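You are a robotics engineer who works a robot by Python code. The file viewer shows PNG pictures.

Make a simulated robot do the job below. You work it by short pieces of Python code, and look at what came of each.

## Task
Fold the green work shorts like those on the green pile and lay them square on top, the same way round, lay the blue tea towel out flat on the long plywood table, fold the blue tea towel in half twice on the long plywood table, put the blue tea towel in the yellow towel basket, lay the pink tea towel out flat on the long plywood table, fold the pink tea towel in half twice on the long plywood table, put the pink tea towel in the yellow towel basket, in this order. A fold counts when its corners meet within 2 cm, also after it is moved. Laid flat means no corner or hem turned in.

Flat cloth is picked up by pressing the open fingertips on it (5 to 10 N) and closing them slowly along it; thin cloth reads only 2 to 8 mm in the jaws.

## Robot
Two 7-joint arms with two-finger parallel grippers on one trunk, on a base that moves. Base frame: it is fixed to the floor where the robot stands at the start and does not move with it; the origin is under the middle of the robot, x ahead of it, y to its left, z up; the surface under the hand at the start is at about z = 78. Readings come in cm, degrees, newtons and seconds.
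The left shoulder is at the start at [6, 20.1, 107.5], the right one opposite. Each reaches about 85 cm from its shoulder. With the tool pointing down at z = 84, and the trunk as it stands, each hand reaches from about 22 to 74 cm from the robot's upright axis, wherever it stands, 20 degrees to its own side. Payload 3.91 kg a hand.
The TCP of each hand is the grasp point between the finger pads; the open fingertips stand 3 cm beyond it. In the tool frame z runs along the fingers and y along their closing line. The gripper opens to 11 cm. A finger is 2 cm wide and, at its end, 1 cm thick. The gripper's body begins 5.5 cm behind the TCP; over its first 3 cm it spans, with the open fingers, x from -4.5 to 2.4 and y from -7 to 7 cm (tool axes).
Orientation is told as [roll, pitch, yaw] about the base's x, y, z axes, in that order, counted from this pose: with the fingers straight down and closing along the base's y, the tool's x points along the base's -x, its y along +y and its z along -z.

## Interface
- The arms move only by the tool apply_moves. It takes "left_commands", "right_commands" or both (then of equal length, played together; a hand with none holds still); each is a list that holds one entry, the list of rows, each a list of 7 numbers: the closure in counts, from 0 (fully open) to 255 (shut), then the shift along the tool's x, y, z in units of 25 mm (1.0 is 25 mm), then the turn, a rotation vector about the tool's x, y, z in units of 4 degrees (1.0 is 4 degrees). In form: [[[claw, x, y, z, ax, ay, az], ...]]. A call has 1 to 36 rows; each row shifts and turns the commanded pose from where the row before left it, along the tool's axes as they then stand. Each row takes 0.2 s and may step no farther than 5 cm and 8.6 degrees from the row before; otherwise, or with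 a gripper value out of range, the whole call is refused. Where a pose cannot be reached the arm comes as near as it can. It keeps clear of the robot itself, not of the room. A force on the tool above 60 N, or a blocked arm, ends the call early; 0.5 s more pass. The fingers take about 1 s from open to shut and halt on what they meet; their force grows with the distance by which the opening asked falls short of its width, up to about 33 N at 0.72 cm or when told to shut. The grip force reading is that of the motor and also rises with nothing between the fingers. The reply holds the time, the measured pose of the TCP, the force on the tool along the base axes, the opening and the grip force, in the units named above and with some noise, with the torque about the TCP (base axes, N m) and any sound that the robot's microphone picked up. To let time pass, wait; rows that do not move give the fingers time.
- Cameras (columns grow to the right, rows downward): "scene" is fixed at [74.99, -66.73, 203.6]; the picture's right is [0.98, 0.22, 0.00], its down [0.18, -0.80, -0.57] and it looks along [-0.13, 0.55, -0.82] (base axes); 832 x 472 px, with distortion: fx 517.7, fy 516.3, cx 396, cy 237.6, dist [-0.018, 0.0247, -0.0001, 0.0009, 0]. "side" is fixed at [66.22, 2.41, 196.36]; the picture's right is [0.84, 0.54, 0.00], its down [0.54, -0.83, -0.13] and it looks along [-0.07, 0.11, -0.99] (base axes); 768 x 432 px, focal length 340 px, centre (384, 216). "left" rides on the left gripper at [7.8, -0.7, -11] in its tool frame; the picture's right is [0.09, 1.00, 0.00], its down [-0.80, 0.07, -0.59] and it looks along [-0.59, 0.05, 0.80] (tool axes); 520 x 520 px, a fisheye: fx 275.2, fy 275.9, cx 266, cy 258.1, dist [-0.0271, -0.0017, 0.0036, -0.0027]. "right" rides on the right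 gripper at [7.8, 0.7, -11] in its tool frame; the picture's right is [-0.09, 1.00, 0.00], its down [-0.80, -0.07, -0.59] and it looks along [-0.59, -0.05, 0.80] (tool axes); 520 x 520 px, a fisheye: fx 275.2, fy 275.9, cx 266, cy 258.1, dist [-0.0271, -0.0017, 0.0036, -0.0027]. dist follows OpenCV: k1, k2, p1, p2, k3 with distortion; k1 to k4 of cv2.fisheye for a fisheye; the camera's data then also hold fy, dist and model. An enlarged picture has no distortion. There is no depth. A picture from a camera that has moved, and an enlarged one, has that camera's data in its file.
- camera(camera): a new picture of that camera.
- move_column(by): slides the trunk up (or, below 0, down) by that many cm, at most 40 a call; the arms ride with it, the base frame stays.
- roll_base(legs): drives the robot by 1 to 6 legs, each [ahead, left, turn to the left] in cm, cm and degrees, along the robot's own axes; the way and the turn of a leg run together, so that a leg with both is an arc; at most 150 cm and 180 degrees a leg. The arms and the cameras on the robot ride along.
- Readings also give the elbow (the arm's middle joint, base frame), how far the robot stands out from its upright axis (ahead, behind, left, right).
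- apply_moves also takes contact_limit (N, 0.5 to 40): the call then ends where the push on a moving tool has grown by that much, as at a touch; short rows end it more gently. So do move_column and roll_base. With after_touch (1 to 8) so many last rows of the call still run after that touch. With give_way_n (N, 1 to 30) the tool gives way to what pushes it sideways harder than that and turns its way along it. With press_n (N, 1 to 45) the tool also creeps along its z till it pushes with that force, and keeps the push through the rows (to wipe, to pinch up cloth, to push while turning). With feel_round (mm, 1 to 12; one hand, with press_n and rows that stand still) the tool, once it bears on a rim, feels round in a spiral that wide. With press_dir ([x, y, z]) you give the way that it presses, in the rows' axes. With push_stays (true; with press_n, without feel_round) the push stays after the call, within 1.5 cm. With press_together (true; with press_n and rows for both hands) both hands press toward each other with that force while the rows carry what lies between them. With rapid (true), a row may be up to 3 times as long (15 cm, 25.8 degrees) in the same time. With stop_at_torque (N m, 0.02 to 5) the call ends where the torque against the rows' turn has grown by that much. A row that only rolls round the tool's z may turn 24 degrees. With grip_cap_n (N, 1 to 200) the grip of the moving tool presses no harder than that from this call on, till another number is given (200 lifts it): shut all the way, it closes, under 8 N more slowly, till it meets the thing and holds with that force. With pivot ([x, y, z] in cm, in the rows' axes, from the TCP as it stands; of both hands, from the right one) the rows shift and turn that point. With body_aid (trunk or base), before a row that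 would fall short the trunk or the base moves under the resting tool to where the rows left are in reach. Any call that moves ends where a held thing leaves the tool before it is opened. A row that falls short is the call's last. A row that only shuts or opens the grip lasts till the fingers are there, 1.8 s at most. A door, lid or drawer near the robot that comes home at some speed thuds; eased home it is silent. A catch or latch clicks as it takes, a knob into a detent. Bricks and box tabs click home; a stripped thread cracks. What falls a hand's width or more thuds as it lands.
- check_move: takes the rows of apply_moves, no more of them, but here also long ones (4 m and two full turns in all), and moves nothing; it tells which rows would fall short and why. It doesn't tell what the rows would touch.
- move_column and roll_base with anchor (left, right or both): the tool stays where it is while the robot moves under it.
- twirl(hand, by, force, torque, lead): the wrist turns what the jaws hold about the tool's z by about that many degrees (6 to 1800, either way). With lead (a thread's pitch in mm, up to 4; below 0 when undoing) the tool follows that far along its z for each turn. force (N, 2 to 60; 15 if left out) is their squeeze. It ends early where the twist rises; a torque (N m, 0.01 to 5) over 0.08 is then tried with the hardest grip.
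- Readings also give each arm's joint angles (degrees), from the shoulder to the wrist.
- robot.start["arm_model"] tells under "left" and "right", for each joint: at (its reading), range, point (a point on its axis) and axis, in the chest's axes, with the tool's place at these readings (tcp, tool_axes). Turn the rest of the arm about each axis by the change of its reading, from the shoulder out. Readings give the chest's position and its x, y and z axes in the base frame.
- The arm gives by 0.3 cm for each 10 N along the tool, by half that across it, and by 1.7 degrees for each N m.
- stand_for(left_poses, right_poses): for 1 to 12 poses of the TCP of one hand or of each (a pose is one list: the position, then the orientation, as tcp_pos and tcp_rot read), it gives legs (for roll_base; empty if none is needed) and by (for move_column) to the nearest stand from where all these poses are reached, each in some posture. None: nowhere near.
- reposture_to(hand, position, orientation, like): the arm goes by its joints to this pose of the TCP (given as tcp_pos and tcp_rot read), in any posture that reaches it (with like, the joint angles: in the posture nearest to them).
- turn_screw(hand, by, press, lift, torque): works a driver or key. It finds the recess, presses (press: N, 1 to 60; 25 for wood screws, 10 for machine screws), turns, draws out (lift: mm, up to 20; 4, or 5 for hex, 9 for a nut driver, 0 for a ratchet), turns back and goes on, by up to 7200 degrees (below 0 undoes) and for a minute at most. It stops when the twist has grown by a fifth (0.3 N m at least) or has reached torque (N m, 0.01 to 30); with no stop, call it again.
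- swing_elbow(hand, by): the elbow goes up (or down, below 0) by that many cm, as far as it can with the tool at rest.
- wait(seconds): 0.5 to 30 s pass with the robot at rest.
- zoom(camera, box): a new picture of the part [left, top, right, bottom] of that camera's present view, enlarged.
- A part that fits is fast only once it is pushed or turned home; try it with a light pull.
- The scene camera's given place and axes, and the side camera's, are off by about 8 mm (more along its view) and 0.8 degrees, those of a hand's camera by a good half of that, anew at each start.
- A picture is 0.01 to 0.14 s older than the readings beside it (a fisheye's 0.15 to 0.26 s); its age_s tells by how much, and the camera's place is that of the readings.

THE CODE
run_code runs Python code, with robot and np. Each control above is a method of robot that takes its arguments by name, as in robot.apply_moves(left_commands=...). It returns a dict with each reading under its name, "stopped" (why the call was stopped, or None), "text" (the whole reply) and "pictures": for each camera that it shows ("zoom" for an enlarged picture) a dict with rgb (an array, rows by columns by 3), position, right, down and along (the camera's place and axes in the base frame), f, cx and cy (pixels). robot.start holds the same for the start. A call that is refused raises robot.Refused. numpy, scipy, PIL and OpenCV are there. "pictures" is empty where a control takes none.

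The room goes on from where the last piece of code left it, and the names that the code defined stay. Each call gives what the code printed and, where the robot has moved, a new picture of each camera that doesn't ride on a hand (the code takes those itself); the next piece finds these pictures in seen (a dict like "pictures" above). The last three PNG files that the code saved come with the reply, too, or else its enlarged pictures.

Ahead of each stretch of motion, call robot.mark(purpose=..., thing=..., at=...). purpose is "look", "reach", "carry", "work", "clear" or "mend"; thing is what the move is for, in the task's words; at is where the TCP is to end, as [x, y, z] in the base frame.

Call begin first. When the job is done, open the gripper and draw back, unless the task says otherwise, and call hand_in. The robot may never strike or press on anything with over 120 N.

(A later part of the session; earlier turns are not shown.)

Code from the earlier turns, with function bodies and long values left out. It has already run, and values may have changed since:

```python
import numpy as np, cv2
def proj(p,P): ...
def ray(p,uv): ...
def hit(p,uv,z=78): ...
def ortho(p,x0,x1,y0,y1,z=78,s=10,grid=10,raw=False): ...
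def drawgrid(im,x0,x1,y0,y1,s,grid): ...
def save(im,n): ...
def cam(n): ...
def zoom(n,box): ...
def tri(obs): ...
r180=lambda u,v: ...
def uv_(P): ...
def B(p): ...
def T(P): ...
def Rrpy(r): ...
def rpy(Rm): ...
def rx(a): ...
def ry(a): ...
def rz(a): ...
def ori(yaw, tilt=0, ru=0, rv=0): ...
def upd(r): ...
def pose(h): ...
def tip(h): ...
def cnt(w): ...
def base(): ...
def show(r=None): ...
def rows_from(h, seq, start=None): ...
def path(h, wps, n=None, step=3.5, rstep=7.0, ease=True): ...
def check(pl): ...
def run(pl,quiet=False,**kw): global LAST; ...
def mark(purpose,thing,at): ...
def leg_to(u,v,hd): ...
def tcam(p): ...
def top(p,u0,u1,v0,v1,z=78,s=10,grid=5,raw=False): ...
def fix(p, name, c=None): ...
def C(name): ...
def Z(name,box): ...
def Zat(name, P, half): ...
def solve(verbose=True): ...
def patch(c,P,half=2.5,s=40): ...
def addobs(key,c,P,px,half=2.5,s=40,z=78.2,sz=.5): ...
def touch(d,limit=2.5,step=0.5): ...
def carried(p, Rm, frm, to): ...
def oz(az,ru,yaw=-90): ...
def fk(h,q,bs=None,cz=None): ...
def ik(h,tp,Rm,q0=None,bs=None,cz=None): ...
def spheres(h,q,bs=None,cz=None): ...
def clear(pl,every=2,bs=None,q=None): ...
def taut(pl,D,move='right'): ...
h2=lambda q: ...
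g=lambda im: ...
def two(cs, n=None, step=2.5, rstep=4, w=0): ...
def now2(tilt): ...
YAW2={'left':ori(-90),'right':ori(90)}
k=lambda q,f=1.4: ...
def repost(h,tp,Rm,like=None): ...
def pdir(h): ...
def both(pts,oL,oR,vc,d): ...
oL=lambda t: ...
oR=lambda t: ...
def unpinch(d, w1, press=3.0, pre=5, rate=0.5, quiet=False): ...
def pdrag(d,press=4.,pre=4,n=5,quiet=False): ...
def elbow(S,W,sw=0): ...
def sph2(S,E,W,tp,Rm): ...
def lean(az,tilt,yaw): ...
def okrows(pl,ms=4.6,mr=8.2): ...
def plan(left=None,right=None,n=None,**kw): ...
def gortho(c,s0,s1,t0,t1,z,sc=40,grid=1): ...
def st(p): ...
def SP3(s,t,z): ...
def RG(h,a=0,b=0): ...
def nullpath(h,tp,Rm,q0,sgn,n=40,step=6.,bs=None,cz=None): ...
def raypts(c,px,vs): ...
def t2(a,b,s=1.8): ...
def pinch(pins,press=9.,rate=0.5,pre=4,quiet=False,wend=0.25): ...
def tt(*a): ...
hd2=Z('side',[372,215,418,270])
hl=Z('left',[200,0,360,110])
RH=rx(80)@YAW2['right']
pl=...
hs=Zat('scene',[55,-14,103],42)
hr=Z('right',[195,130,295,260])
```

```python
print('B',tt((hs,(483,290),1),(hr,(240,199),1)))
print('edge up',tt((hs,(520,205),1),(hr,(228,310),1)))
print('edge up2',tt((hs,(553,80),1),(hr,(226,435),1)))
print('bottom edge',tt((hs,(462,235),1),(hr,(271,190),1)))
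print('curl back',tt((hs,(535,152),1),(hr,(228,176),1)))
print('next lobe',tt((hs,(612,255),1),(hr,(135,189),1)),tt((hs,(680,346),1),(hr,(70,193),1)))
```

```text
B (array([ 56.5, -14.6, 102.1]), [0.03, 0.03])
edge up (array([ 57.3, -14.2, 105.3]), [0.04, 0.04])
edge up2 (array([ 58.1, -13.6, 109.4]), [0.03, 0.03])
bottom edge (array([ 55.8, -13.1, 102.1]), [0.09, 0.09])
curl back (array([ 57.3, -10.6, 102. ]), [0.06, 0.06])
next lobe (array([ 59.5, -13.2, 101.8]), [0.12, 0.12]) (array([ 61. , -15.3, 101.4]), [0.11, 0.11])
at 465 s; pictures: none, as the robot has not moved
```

```python
RH=rx(86)@YAW2['right']
mark('reach','blue tea towel: second corner',[56.4,-12,103])
pl=plan(right=[((56.2,-19,103.0),RH,3.0),((56.4,-11.9,103.0),RH,3.0)],step=2.2); r=run(pl,quiet=True)
hr=Z('right',[205,135,325,255]); hs=Zat('scene',[56,-14,103],42)
p=tip('right'); r=run({'right':[(p,RH,w) for w in(2.0,0,0,0)]})
hr2=Z('right',[205,135,325,255]); save(np.hstack([g(hr['rgb']),g(hr2['rgb'])]),'a.png')
```

```text
left tip [ 61.02  -7.93 129.5 ] zdir [ 0.27 -0.   -0.96] w 0.28 gf 8.5 F [-0.4  0.4 -0.7] q [-14.4, 28.5, 32.2, 47.2, -41.6, 105.6, -136.7] elb [ 31.   6. 137.]
right tip [ 56.34 -11.85 103.01] zdir [ 0.    1.   -0.07] w 0.19 gf 32.9 F [-1.6 -2.1 -5.3] q [35.6, 69.4, 60.5, 102.4, 23.1, 30.0, -112.4] elb [ 41. -62. 113.]
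base [  9.8 -20.6   0.1] chest z 107.77 t 468.5
at 469 s; pictures: scene, side, a.png
```

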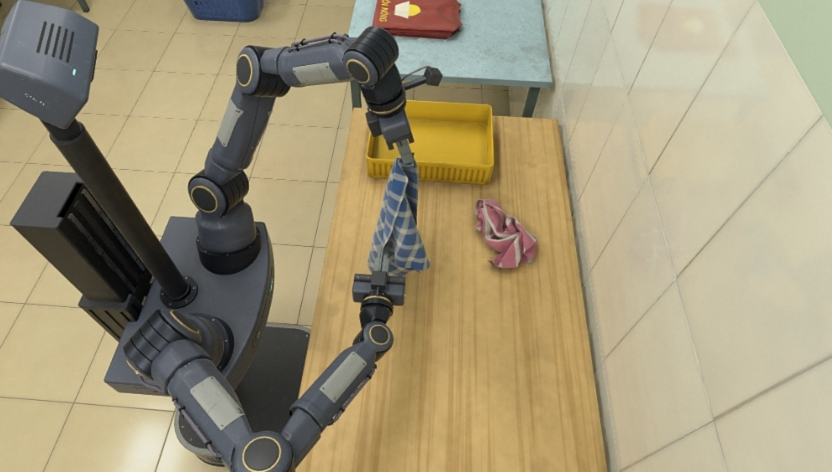

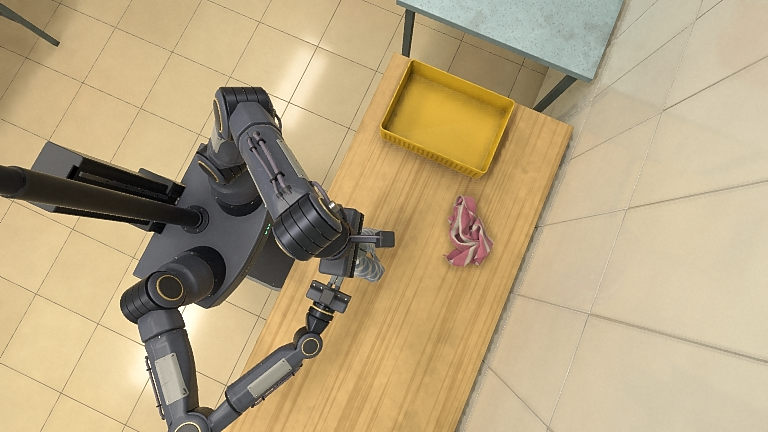

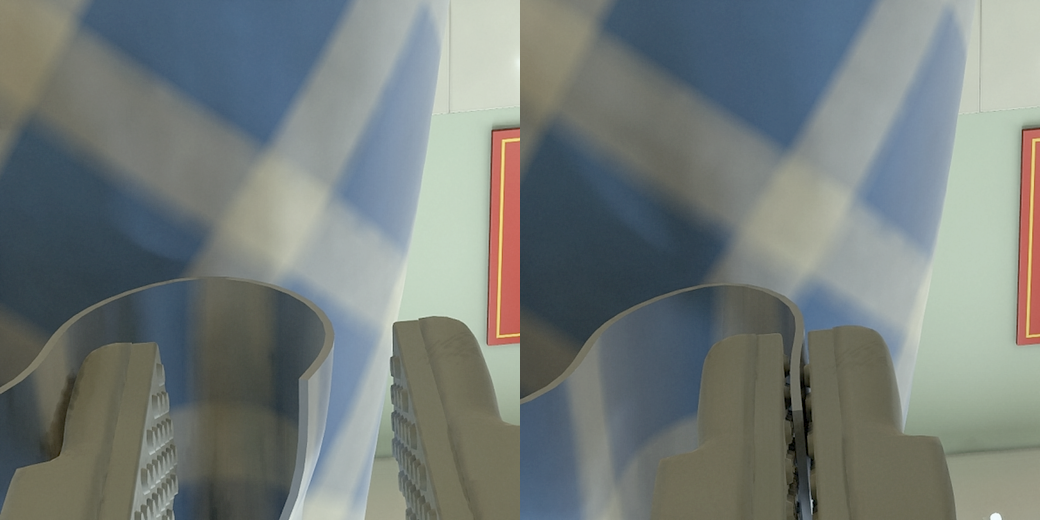

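```python
mark('work','blue tea towel: spread it by its short edge',[48,-38.5,124])
L0=tip('left'); R0_=tip('right'); L1=np.array([48.,-11.6,124.]); n=20
wt=np.ones(n); wt[0]=wt[-1]=.25; wt[1]=wt[-2]=.6; wt[2]=wt[-3]=.85; fs=np.cumsum(wt)/wt.sum()
d0=R0_-L0; a0=np.degrees(np.arctan2(-d0[1],-d0[2])); pl={'left':[],'right':[]}
for f in fs:
    Lp=L0+(L1-L0)*f; a=np.radians(a0+(90-a0)*f); D=26.9-1.5*np.sin(np.pi*f)
    du=d0[0]*(1-f)+0.5*f; rr=np.sqrt(D*D-du*du)
    pl['left'].append((Lp,ori(-165+75*f,0,0,15-3*f),0))
    pl['right'].append((Lp+[du,-rr*np.sin(a),-rr*np.cos(a)],ry(-12*f)@rx(86*(1-f))@YAW2['right'],0))
print(okrows(pl),check(pl)['text'][:300]); clear(pl,4)
```

```text
20 rows: every row is in reach
True every row is in reach
row, arm-arm gap, ik err [(0, 24.2, 0.0), (4, 23.1, 0.0), (8, 22.0, 0.0), (12, 19.7, 0.0), (16, 16.2, 0.0), (19, 14.9, 0.0)]
{'left': array([-19.,  10.,  26.,  82., -27.,  95., -48.]), 'right': array([ 27.,   3.,  59.,  84., -26.,  94., -62.])}
at 469 s; pictures: scene, side
```

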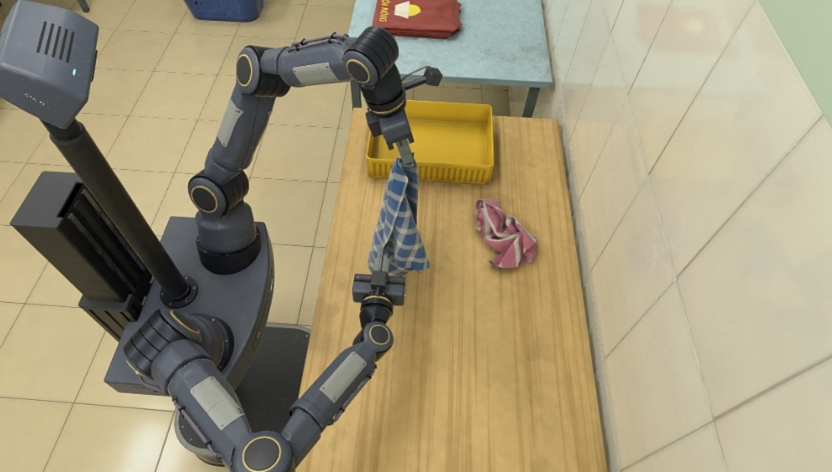

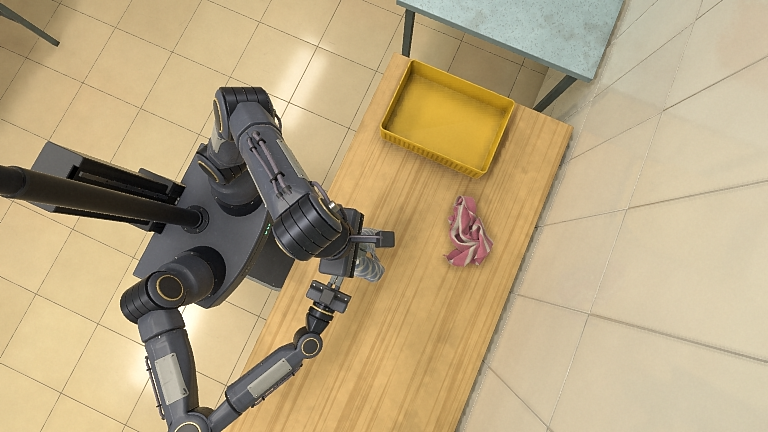

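```python
show()
print(okrows(pl))
print(check(pl)['text'][:800])
```

```text
left tip [ 61.02  -7.93 129.5 ] zdir [ 0.27 -0.   -0.96] w 0.28 gf 8.5 F [-0.4  0.4 -0.7] q [-14.4, 28.5, 32.2, 47.2, -41.6, 105.6, -136.7] elb [ 31.   6. 137.]
right tip [ 56.34 -11.85 103.01] zdir [ 0.    1.   -0.07] w 0.19 gf 32.9 F [-1.6 -2.1 -5.3] q [35.6, 69.4, 60.5, 102.4, 23.1, 30.0, -112.4] elb [ 41. -62. 113.]
base [  9.8 -20.6   0.1] chest z 107.77 t 468.5
True
20 rows: every row is in reach
every row is in reach
at 469 s; pictures: scene, side
```

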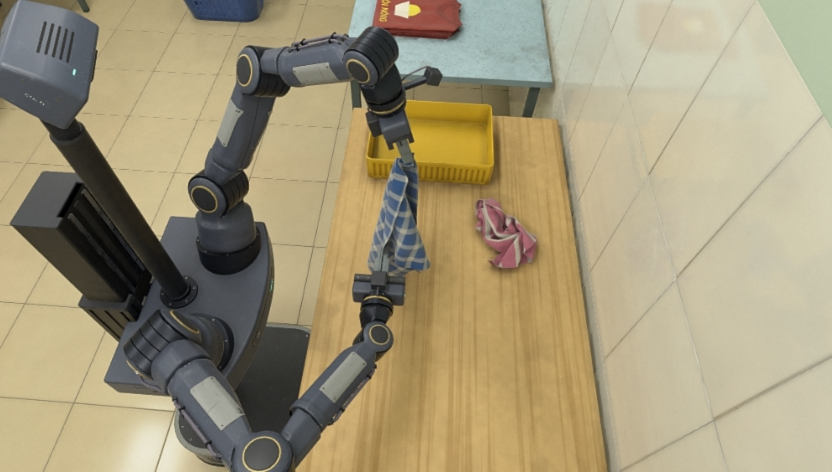

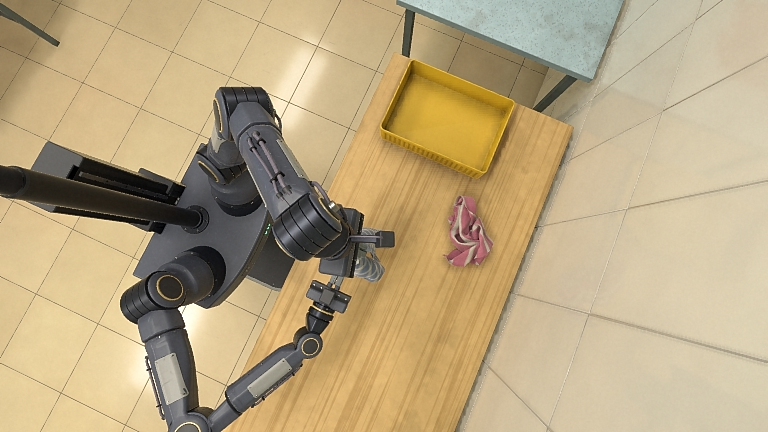

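```python
for i in range(0,len(pl['left']),2):
    a=pl['left'][i][0]; b=pl['right'][i][0]
    print(i,np.round(a,1),np.round(b,1),round(float(np.linalg.norm(a-b)),1))
mark('work','blue tea towel',(48.2,-25,124))
run(pl)
```

```text
0 [ 60.8  -8.  129.4] [ 56.2 -12.4 103.4] 26.8
2 [ 59.7  -8.3 129. ] [ 55.6 -15.7 103.9] 26.4
4 [ 58.3  -8.7 128.3] [ 54.7 -19.9 105.2] 26.0
6 [ 56.8  -9.1 127.7] [ 53.8 -23.8 106.9] 25.6
8 [ 55.3  -9.6 127.1] [ 52.9 -27.3 109. ] 25.4
10 [ 53.8 -10.  126.4] [ 52.  -30.5 111.5] 25.4
12 [ 52.3 -10.4 125.8] [ 51.1 -33.3 114.3] 25.6
14 [ 50.8 -10.8 125.2] [ 50.2 -35.6 117.4] 26.0
16 [ 49.3 -11.2 124.5] [ 49.3 -37.4 120.9] 26.4
18 [ 48.2 -11.5 124.1] [ 48.6 -38.4 123.5] 26.8
left tip [ 47.92 -11.61 124.07] zdir [ 0.21  0.   -0.98] w 0.28 gf 8.6 F [-0.1 -0.1 -0.7] q [-20.1, 10.0, 25.8, 81.6, -27.0, 94.9, -47.6] elb [ 21.   9. 140.]
right tip [ 48.49 -38.53 123.97] zdir [ 0.21 -0.   -0.98] w 0.19 gf 33.1 F [ 0.1 -0.  -0.4] q [26.0, 1.4, 56.0, 84.8, -24.6, 93.1, -63.7] elb [ 16. -52. 139.]
base [  9.8 -20.6   0.1] chest z 107.8 t 473.5
at 474 s; pictures: scene, side
```

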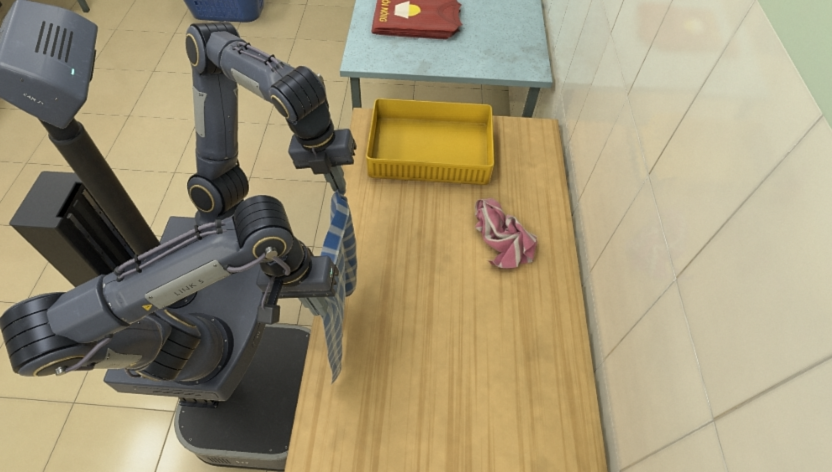

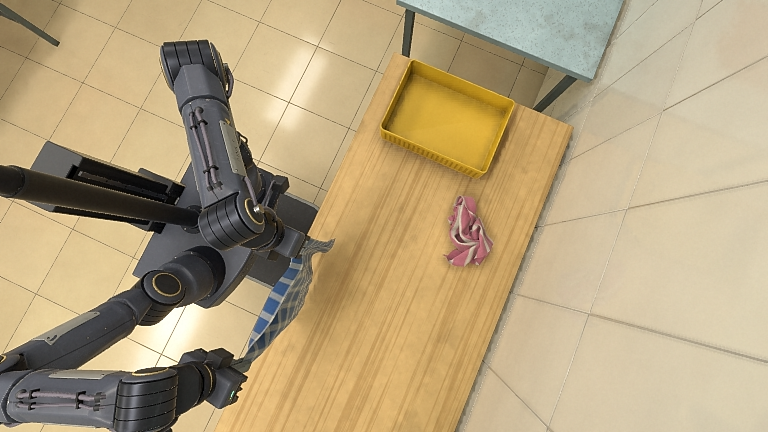

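```python
z1=Z('scene',[270,170,430,400]); save(g(z1['rgb']),'a.png')
z2=Z('side',[200,220,380,390]); save(g(z2['rgb']),'b.png')
cl=C('left'); cr=C('right')
save(np.hstack([g(cl['rgb']),g(cr['rgb'])]),'c.png')
```

```text
at 474 s; pictures: a.png, b.png, c.png
```

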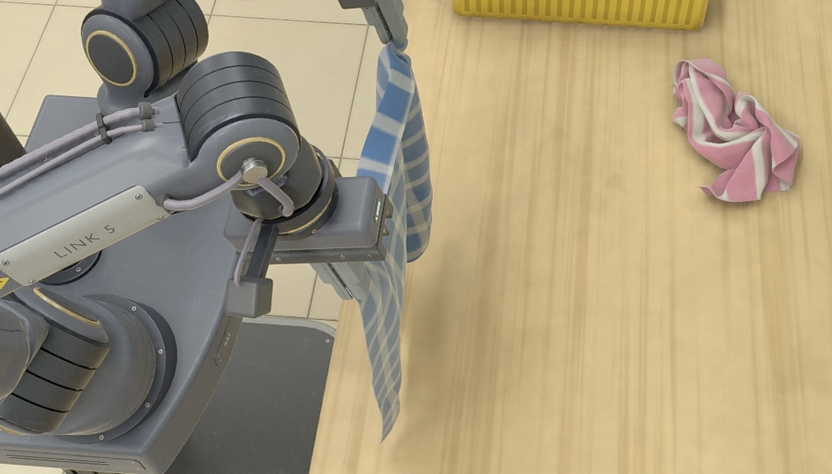

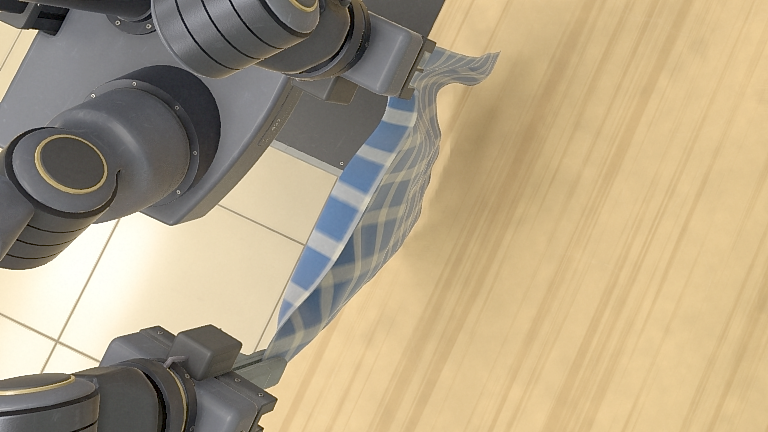

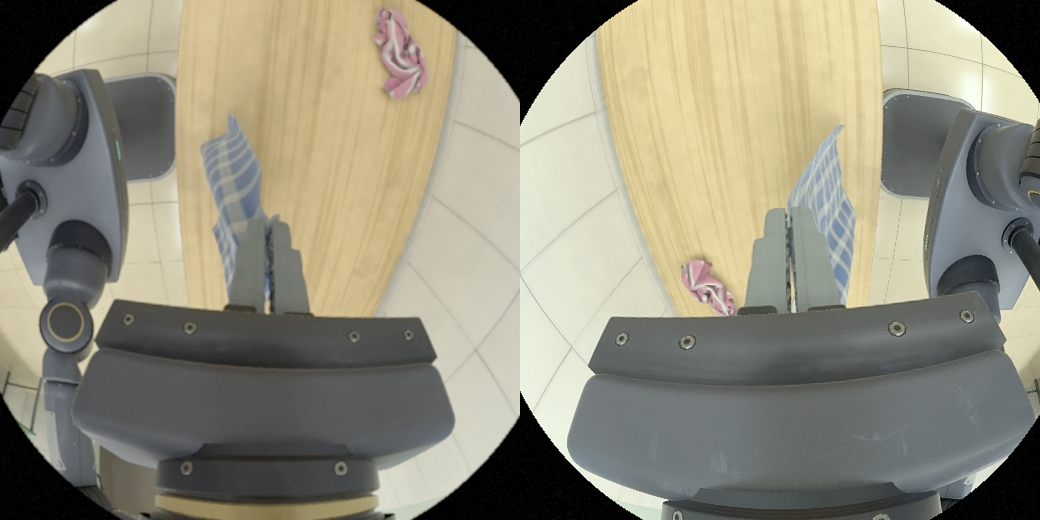

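```python
z1=Zat('scene',tip('left')+np.array([0,-3,-3]),38); save(g(z1['rgb']),'a.png')
z2=Zat('side',tip('left')+np.array([0,-4,-2]),42); save(g(z2['rgb']),'b.png')
zl=Z('left',[190,170,330,310]); zr=Z('right',[220,150,360,290])
save(np.hstack([g(zl['rgb']),g(zr['rgb'])]),'c.png')
```

```text
at 474 s; pictures: a.png, b.png, c.png
```

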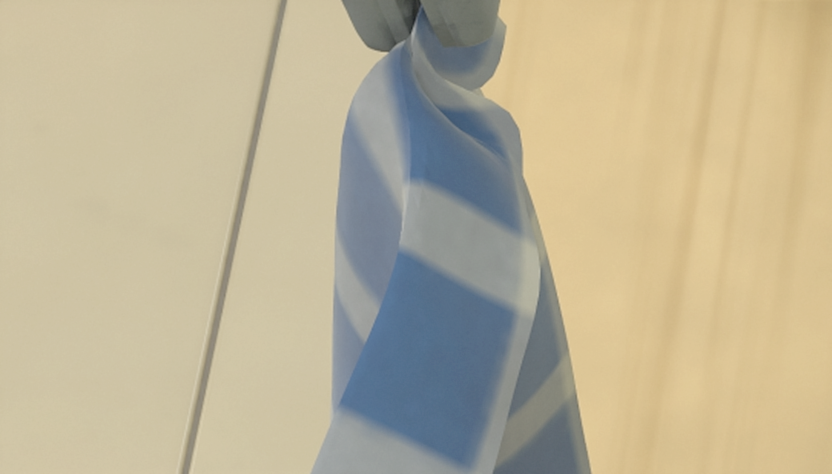

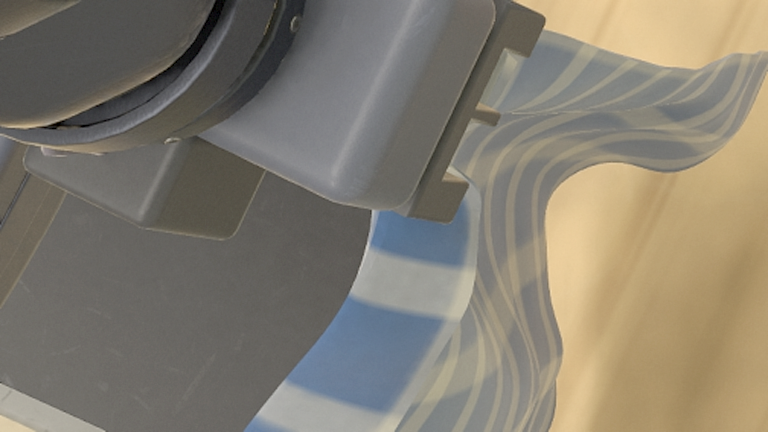

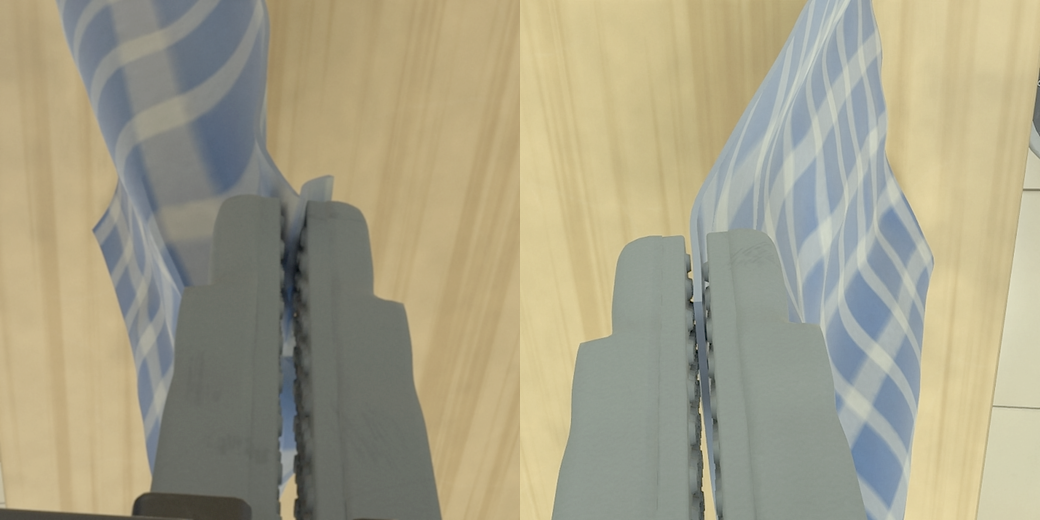

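```python
mark('work','blue tea towel',(83.0,-11.6,78.7))
upd(robot.roll_base(legs=[leg_to(-7.0,-23.0,0)])); show()
b=base()
pl=plan(left=[((b[0]+39.0,b[1]+13.4,102.0),ori(-90,rv=12),None)],right=[((b[0]+39.8,b[1]-13.5,106.0),ry(-12)@YAW2['right'],None)],step=2.2)
print(check(pl)['text'][:300])
run(pl)
z1=Z('scene',[200,200,420,440]); save(g(z1['rgb']),'a.png')
cl=C('left'); cr=C('right')
save(np.hstack([g(cl['rgb']),g(cr['rgb'])]),'c.png')
```

```text
left tip [ 31.25 -14.18 124.08] zdir [ 0.21  0.   -0.98] w 0.28 gf 7.9 F [-0.4  0.1 -0.4] q [-20.1, 10.0, 25.8, 81.5, -27.0, 94.9, -47.6] elb [  4.   7. 140.]
right tip [ 31.75 -41.08 123.99] zdir [ 0.21 -0.   -0.98] w 0.19 gf 32.9 F [ 0.1 -0.  -0.6] q [26.0, 1.4, 56.0, 84.8, -24.6, 93.1, -63.7] elb [ -0. -55. 139.]
base [ -7.  -22.9  -0.1] chest z 107.8 t 476.1
13 rows: every row is in reach
every row is in reach
left tip [ 31.93  -9.46 102.03] zdir [ 0.21  0.   -0.98] w 0.28 gf 8.5 F [-0.5  0.2 -0.6] q [-8.7, 10.9, 16.8, 117.9, -33.2, 53.8, -46.7] elb [  5.   8. 139.]
right tip [ 32.75 -36.32 105.99] zdir [ 0.21 -0.   -0.98] w 0.19 gf 33.0 F [ 0.   0.  -0.5] q [20.7, 12.3, 51.9, 112.3, -37.1, 64.6, -43.8] elb [  6. -57. 138.]
base [ -7.1 -22.9  -0.1] chest z 107.8 t 479.9
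at 482 s; pictures: scene, side, a.png, c.png
```

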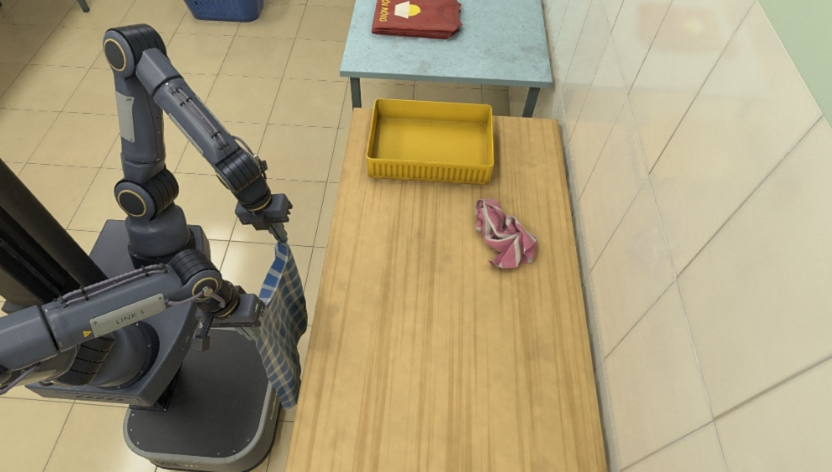

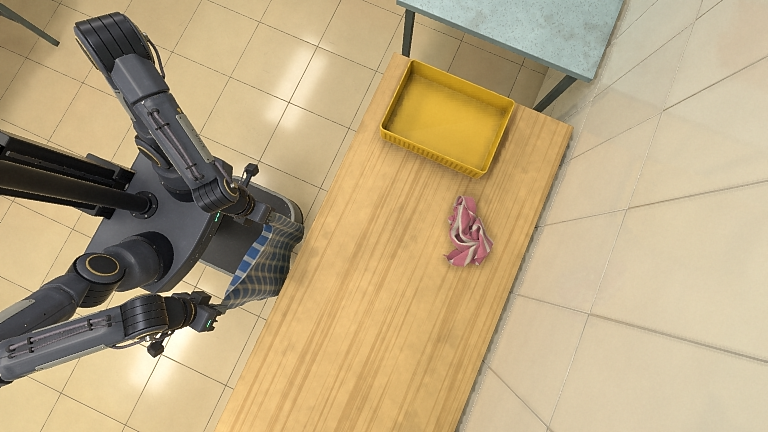

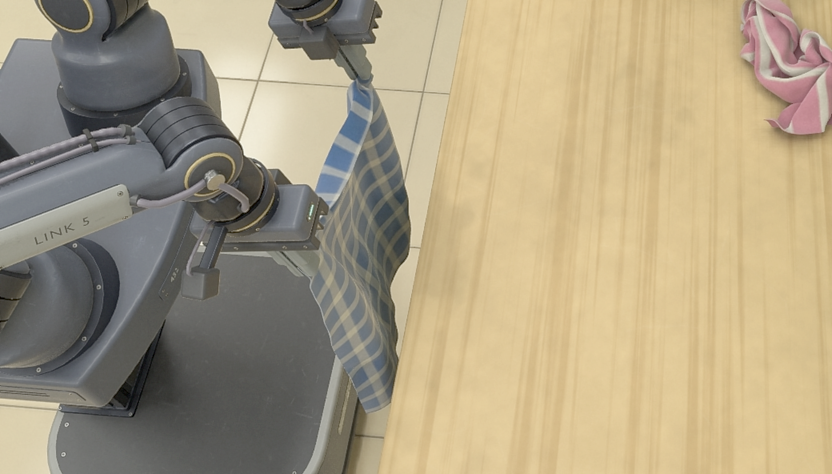

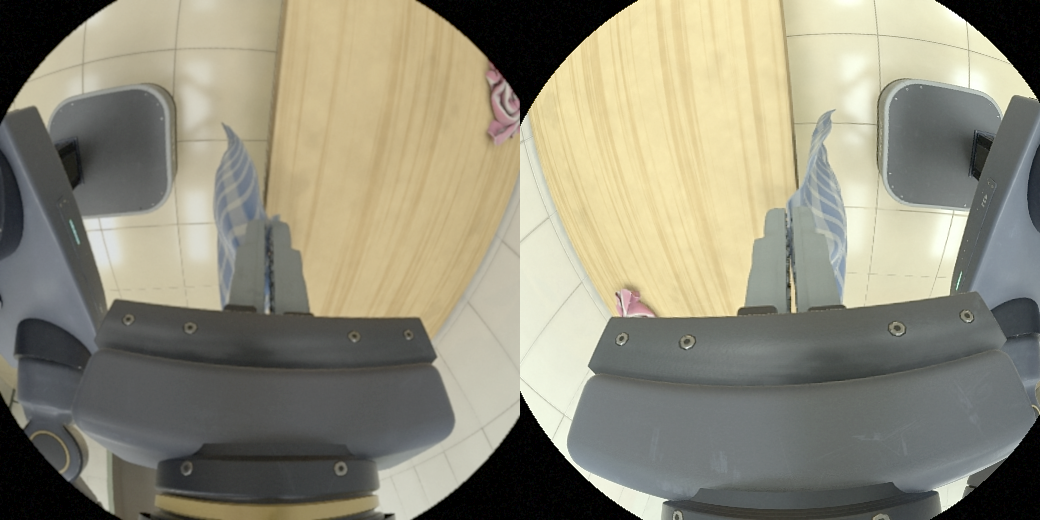

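```python
upd(robot.roll_base(legs=[leg_to(18.6,-25.5,0)])); show()
a=tip('left'); b_=tip('right'); print(a,b_)
vl=a[1]; vr=vl-27.0
pl=plan(left=[((70.0,vl,89.5),ori(-90,rv=12),None),((80.5,vl,81.0),ori(-90,rv=11),None)],
        right=[((72.3,vr,92.5),ry(-14)@YAW2['right'],None),((83.7,vr,82.8),ry(-16)@YAW2['right'],None)],step=1.8)
print(check(pl)['text'][:300])
pl2=plan(left=[((83.2,vl,78.6),ori(-90,rv=10),None)],right=[((86.4,vr,80.0),ry(-16)@YAW2['right'],None)],step=1.8)
print(check(pl2)['text'][:300])
```

```text
left tip [ 57.61 -12.07 102.  ] zdir [ 0.21  0.   -0.98] w 0.28 gf 8.6 F [ 0.   0.1 -0.6] q [-8.7, 11.0, 16.8, 117.8, -33.3, 53.8, -46.7] elb [ 31.   5. 139.]
right tip [ 58.38 -38.93 105.94] zdir [ 0.21  0.   -0.98] w 0.19 gf 32.6 F [-0.3 -0.1 -0.6] q [20.7, 12.5, 51.9, 112.1, -37.0, 64.8, -43.9] elb [ 31. -59. 138.]
base [ 18.6 -25.5   0. ] chest z 107.8 t 484.1
[ 57.60710276 -12.06909429 102.00447752] [ 58.38194988 -38.92525351 105.94447304]
22 rows: every row is in reach
every row is in reach
24 rows: every row is in reach
every row is in reach
at 485 s; pictures: scene, side
```

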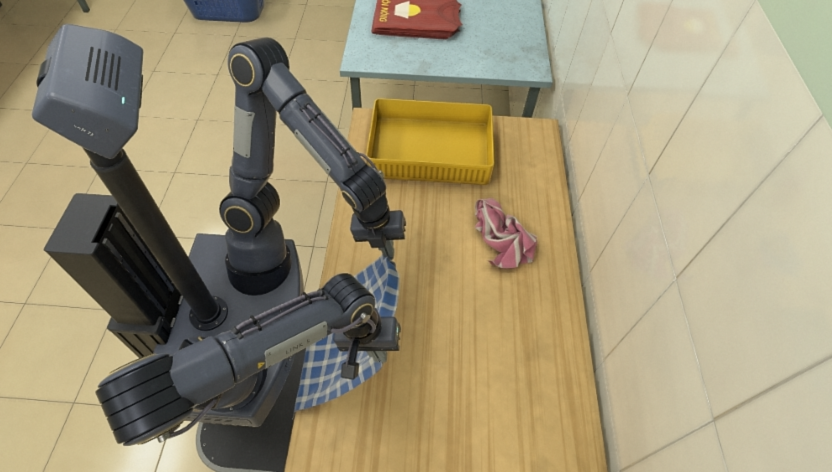

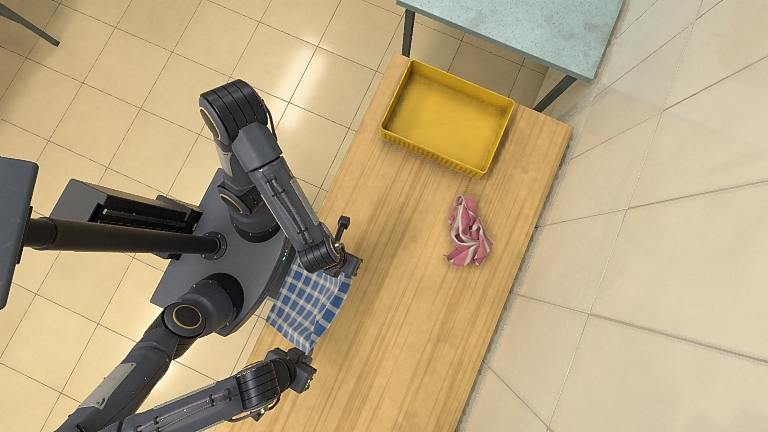

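```python
run(pl)
z1=Z('scene',[280,230,540,440]); save(g(z1['rgb']),'a.png')
z2=Z('side',[250,230,470,420]); save(g(z2['rgb']),'b.png')
cl=C('left'); cr=C('right')
save(np.hstack([g(cl['rgb']),g(cr['rgb'])]),'c.png')
```

```text
left tip [ 80.47 -12.05  81.01] zdir [ 0.19  0.   -0.98] w 0.28 gf 8.1 F [-0.3  0.  -0.6] q [-0.5, 61.2, 9.2, 74.5, -44.4, 43.1, -55.2] elb [ 54.   0. 123.]
right tip [ 83.68 -39.13  82.8 ] zdir [ 0.28 -0.   -0.96] w 0.19 gf 32.3 F [-0.  -0.2 -0.2] q [11.3, 64.9, 31.3, 71.4, -68.3, 51.7, -46.1] elb [ 55. -56. 119.]
base [ 18.6 -25.5   0. ] chest z 107.82 t 492.4
at 492 s; pictures: scene, side, a.png, b.png, c.png
```

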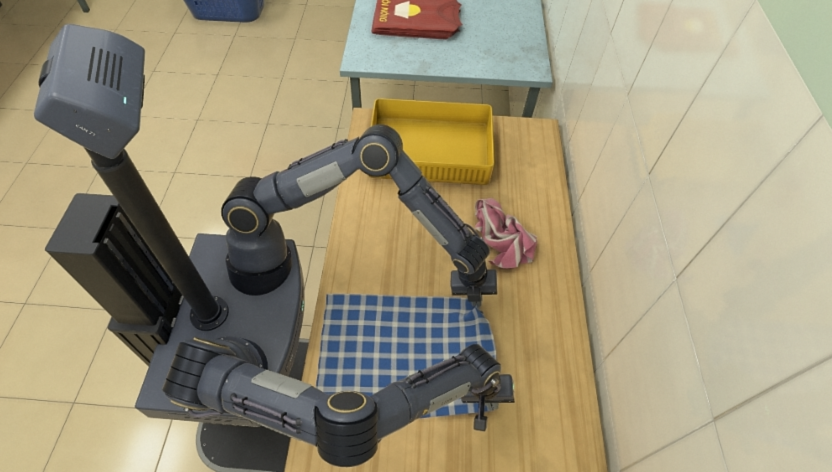

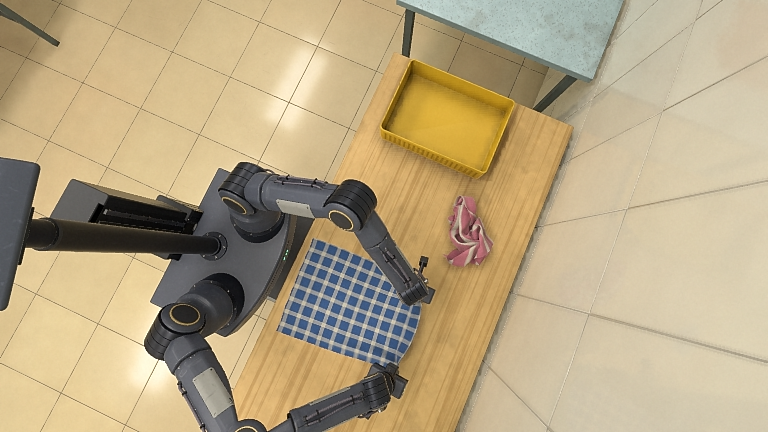

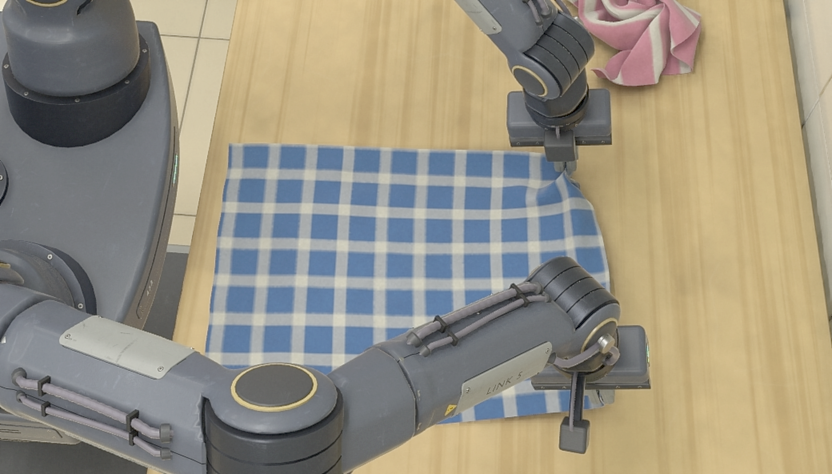

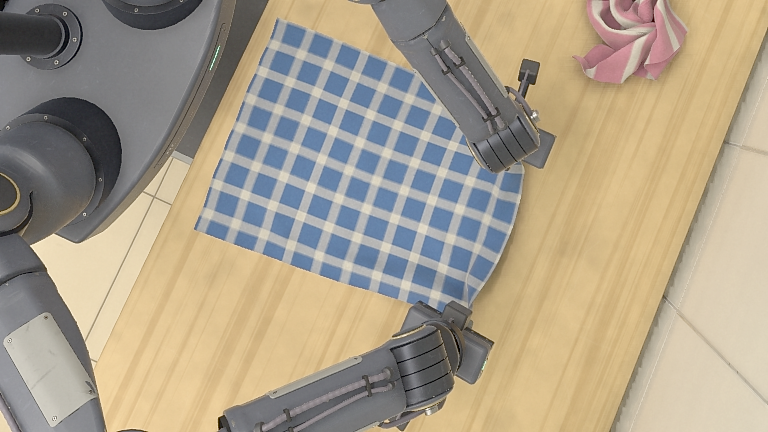

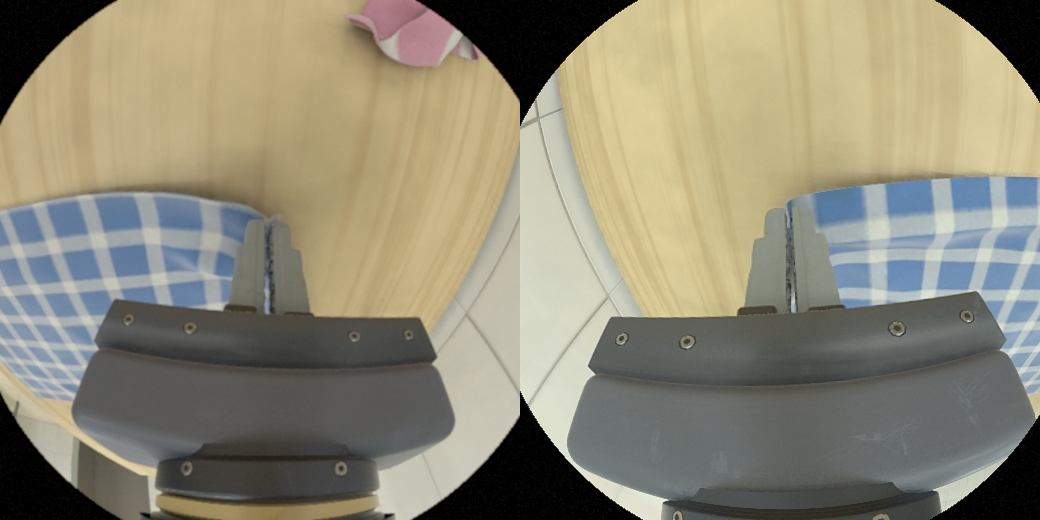

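```python
o=ortho(dict(z2,rgb=g(z2['rgb'])),35,100,-48,0,78.2,s=12,grid=5); save(o,'a.png')
zz=Zat('scene',tip('left')+np.array([0,-3,-1]),35); save(g(zz['rgb']),'b.png')
zz=Zat('scene',tip('right')+np.array([0,0,-1]),40); save(g(zz['rgb']),'c.png')
```

```text
at 492 s; pictures: a.png, b.png, c.png
```

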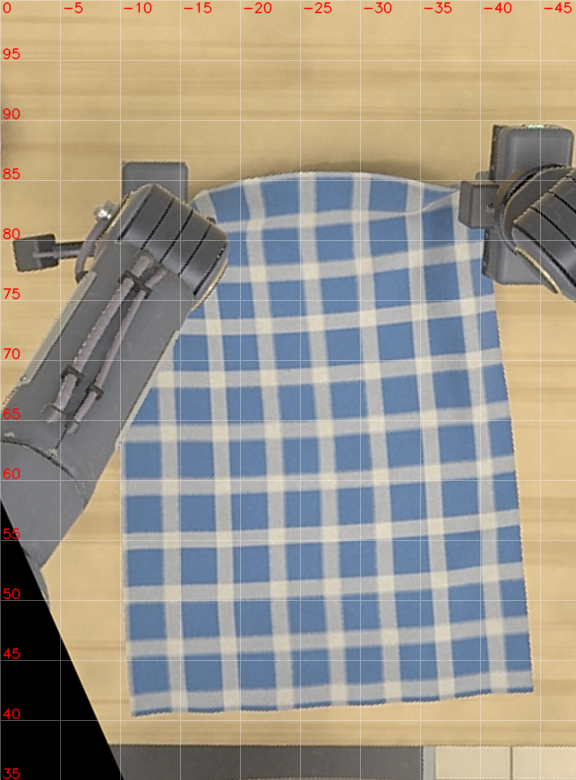

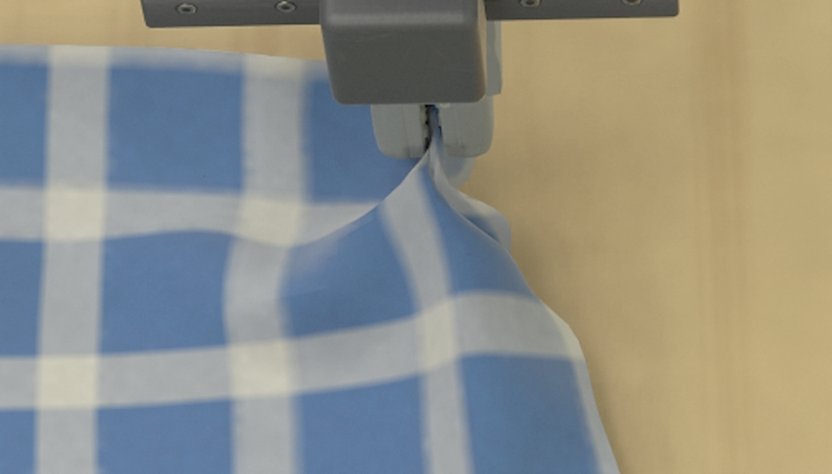

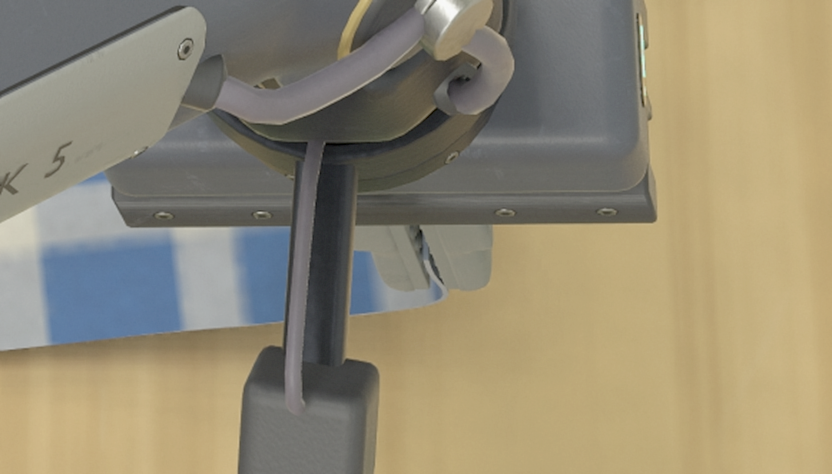

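```python
pl=plan(left=[((83.2,-9.8,78.9),ori(-90,rv=-1),None)],right=[((85.9,-39.9,80.2),ry(-12)@YAW2['right'],None)],step=0.8,rstep=2.5)
print(check(pl)['text'][:300])
run(pl)
touch({'left':(83.2,-9.8,77.9)},limit=2.0,step=0.3)
z2=Z('side',[250,230,470,420]); o=ortho(dict(z2,rgb=g(z2['rgb'])),35,100,-48,0,78.2,s=12,grid=5); save(o,'a.png')
zz=Zat('scene',tip('left')+np.array([0,-3,0]),35); save(g(zz['rgb']),'b.png')
zl=Z('left',[170,130,370,330]); zr=Z('right',[170,130,370,330])
save(np.hstack([g(zl['rgb']),g(zr['rgb'])]),'c.png')
```

```text
8 rows: every row is in reach
every row is in reach
left tip [83.19 -9.88 78.94] zdir [-0.01 -0.01 -1.  ] w 0.28 gf 8.3 F [-0.5 -1.7  0.2] q [3.1, 73.3, 13.9, 49.4, -37.2, 64.3, -70.3] elb [ 57.  -0. 116.]
right tip [ 85.89 -39.8   80.23] zdir [ 0.21  0.01 -0.98] w 0.19 gf 33.3 F [-0.4  1.7 -0.3] q [11.0, 71.9, 32.4, 59.2, -64.5, 56.5, -55.2] elb [ 56. -55. 116.]
base [ 18.6 -25.5   0. ] chest z 107.82 t 494.6
STOPPED: stopped in row 4 (left hand): the force on the tool changed by as much as was asked; the commanded pose now lies on the row's line, as far along as the tool got
left tip [83.21 -9.81 78.27] zdir [-0.01 -0.01 -1.  ] w 0.28 gf 8.6 F [ 0.  -1.6  1.5] q [3.3, 74.0, 13.7, 49.0, -37.3, 63.8, -70.4] elb [ 57.  -0. 116.]
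right tip [ 85.88 -39.78  80.24] zdir [ 0.21  0.01 -0.98] w 0.19 gf 32.9 F [-0.2  1.8 -0.4] q [11.0, 71.9, 32.4, 59.2, -64.5, 56.5, -55.1] elb [ 56. -55. 116.]
base [ 18.6 -25.5   0. ] chest z 107.81 t 496.0
at 496 s; pictures: scene, side, a.png, b.png, c.png
```

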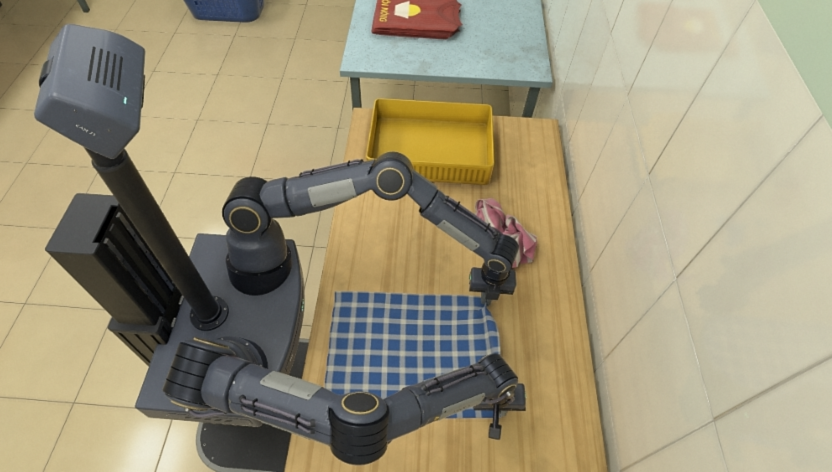

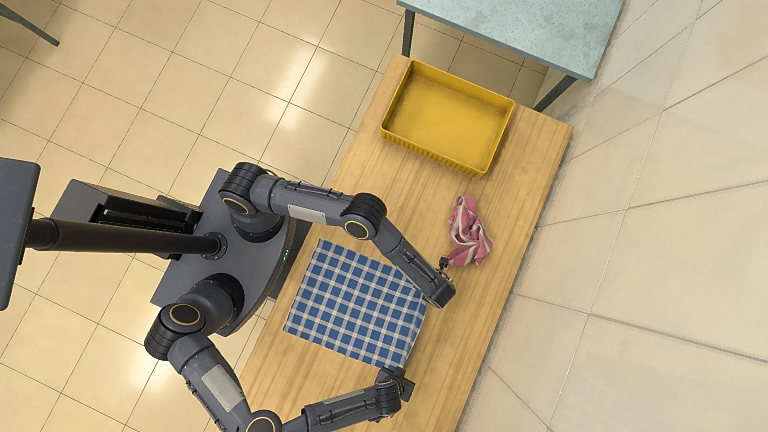

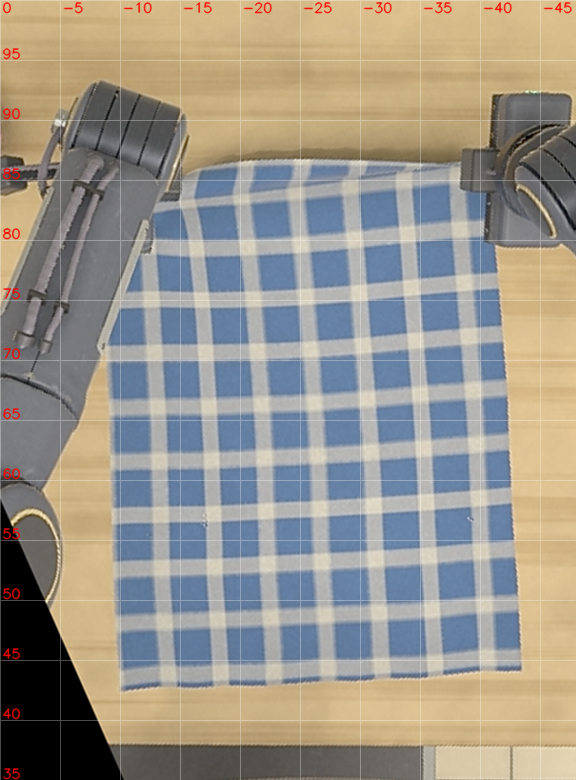

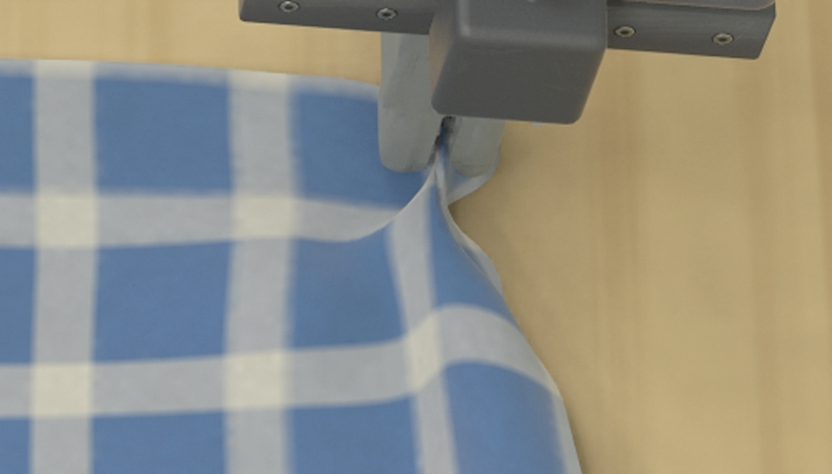

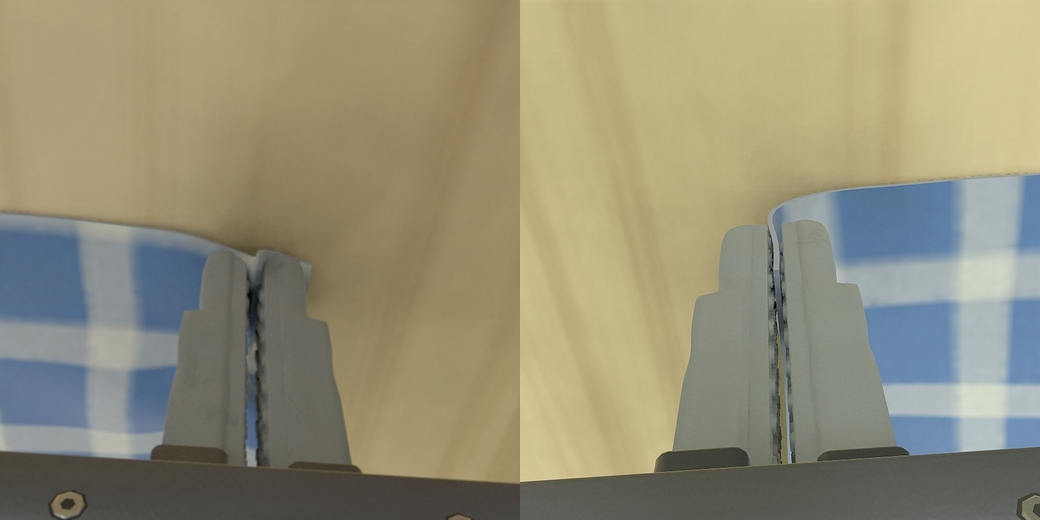

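```python
mark('clear','blue tea towel',(91,-40,84))
Rr=pose('right')[1]; p=tip('right')
pl={'right':[(p+np.array([0.0,0.4,-0.4]),Rr,2.0),(p+np.array([0.1,0.7,-0.7]),Rr,2.0),(p+np.array([0.3,0.8,-0.8]),Rr,2.0),(p+np.array([0.7,0.8,-0.8]),Rr,2.0),
             (p+np.array([1.4,0.8,-0.8]),Rr,2.0),(p+np.array([2.3,0.8,-0.8]),Rr,2.0),(p+np.array([3.2,0.8,-0.8]),Rr,2.0),(p+np.array([4.1,0.8,-0.6]),Rr,2.0),(p+np.array([4.8,0.8,0.3]),Rr,2.0),(p+np.array([5.0,0.8,1.8]),Rr,2.0),(p+np.array([5.0,0.8,3.0]),Rr,2.0)]}
print(check(pl)['text'][:200])
run(pl)
mark('work','blue tea towel',(86,-9.8,78.2))
unpinch({'left':(1,0,0)},5.9,press=3.)
z2=Z('side',[250,230,470,420]); o=ortho(dict(z2,rgb=g(z2['rgb'])),35,100,-48,0,78.2,s=12,grid=5); save(o,'a.png')
zz=Z('scene',[420,260,560,440]); save(g(zz['rgb']),'b.png')
zl=Z('left',[120,100,420,400]); zr=Z('right',[120,100,420,400])
save(np.hstack([g(zl['rgb']),g(zr['rgb'])]),'c.png')
```

```text
11 rows: every row is in reach
every row is in reach
left tip [83.21 -9.79 78.26] zdir [-0.01 -0.   -1.  ] w 0.28 gf 8.5 F [-0.2 -0.3  1.1] q [3.2, 74.0, 13.7, 49.0, -37.3, 63.8, -70.4] elb [ 57.  -0. 116.]
right tip [ 90.91 -38.94  83.27] zdir [ 0.21  0.01 -0.98] w 1.98 gf 0.0 F [-0.2 -0.1 -0.3] q [5.0, 78.0, 34.1, 38.1, -60.1, 65.6, -66.3] elb [ 57. -51. 114.]
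base [ 18.6 -25.5   0. ] chest z 107.82 t 498.6
left tip [86.05 -9.74 78.25] zdir [-0.01 -0.   -1.  ] w 5.86 gf 0.0 F [-1.2  0.3  2.2] q [2.1, 80.3, 14.3, 35.0, -36.3, 70.3, -74.9] elb [ 58.  -2. 113.]
right tip [ 90.9  -38.97  83.22] zdir [ 0.21  0.01 -0.98] w 1.98 gf 0.1 F [-0.2  0.1 -0.4] q [5.0, 78.1, 34.1, 38.0, -60.1, 65.6, -66.3] elb [ 57. -51. 113.]
base [ 18.6 -25.5   0. ] chest z 107.82 t 503.0
at 503 s; pictures: scene, side, a.png, b.png, c.png
```

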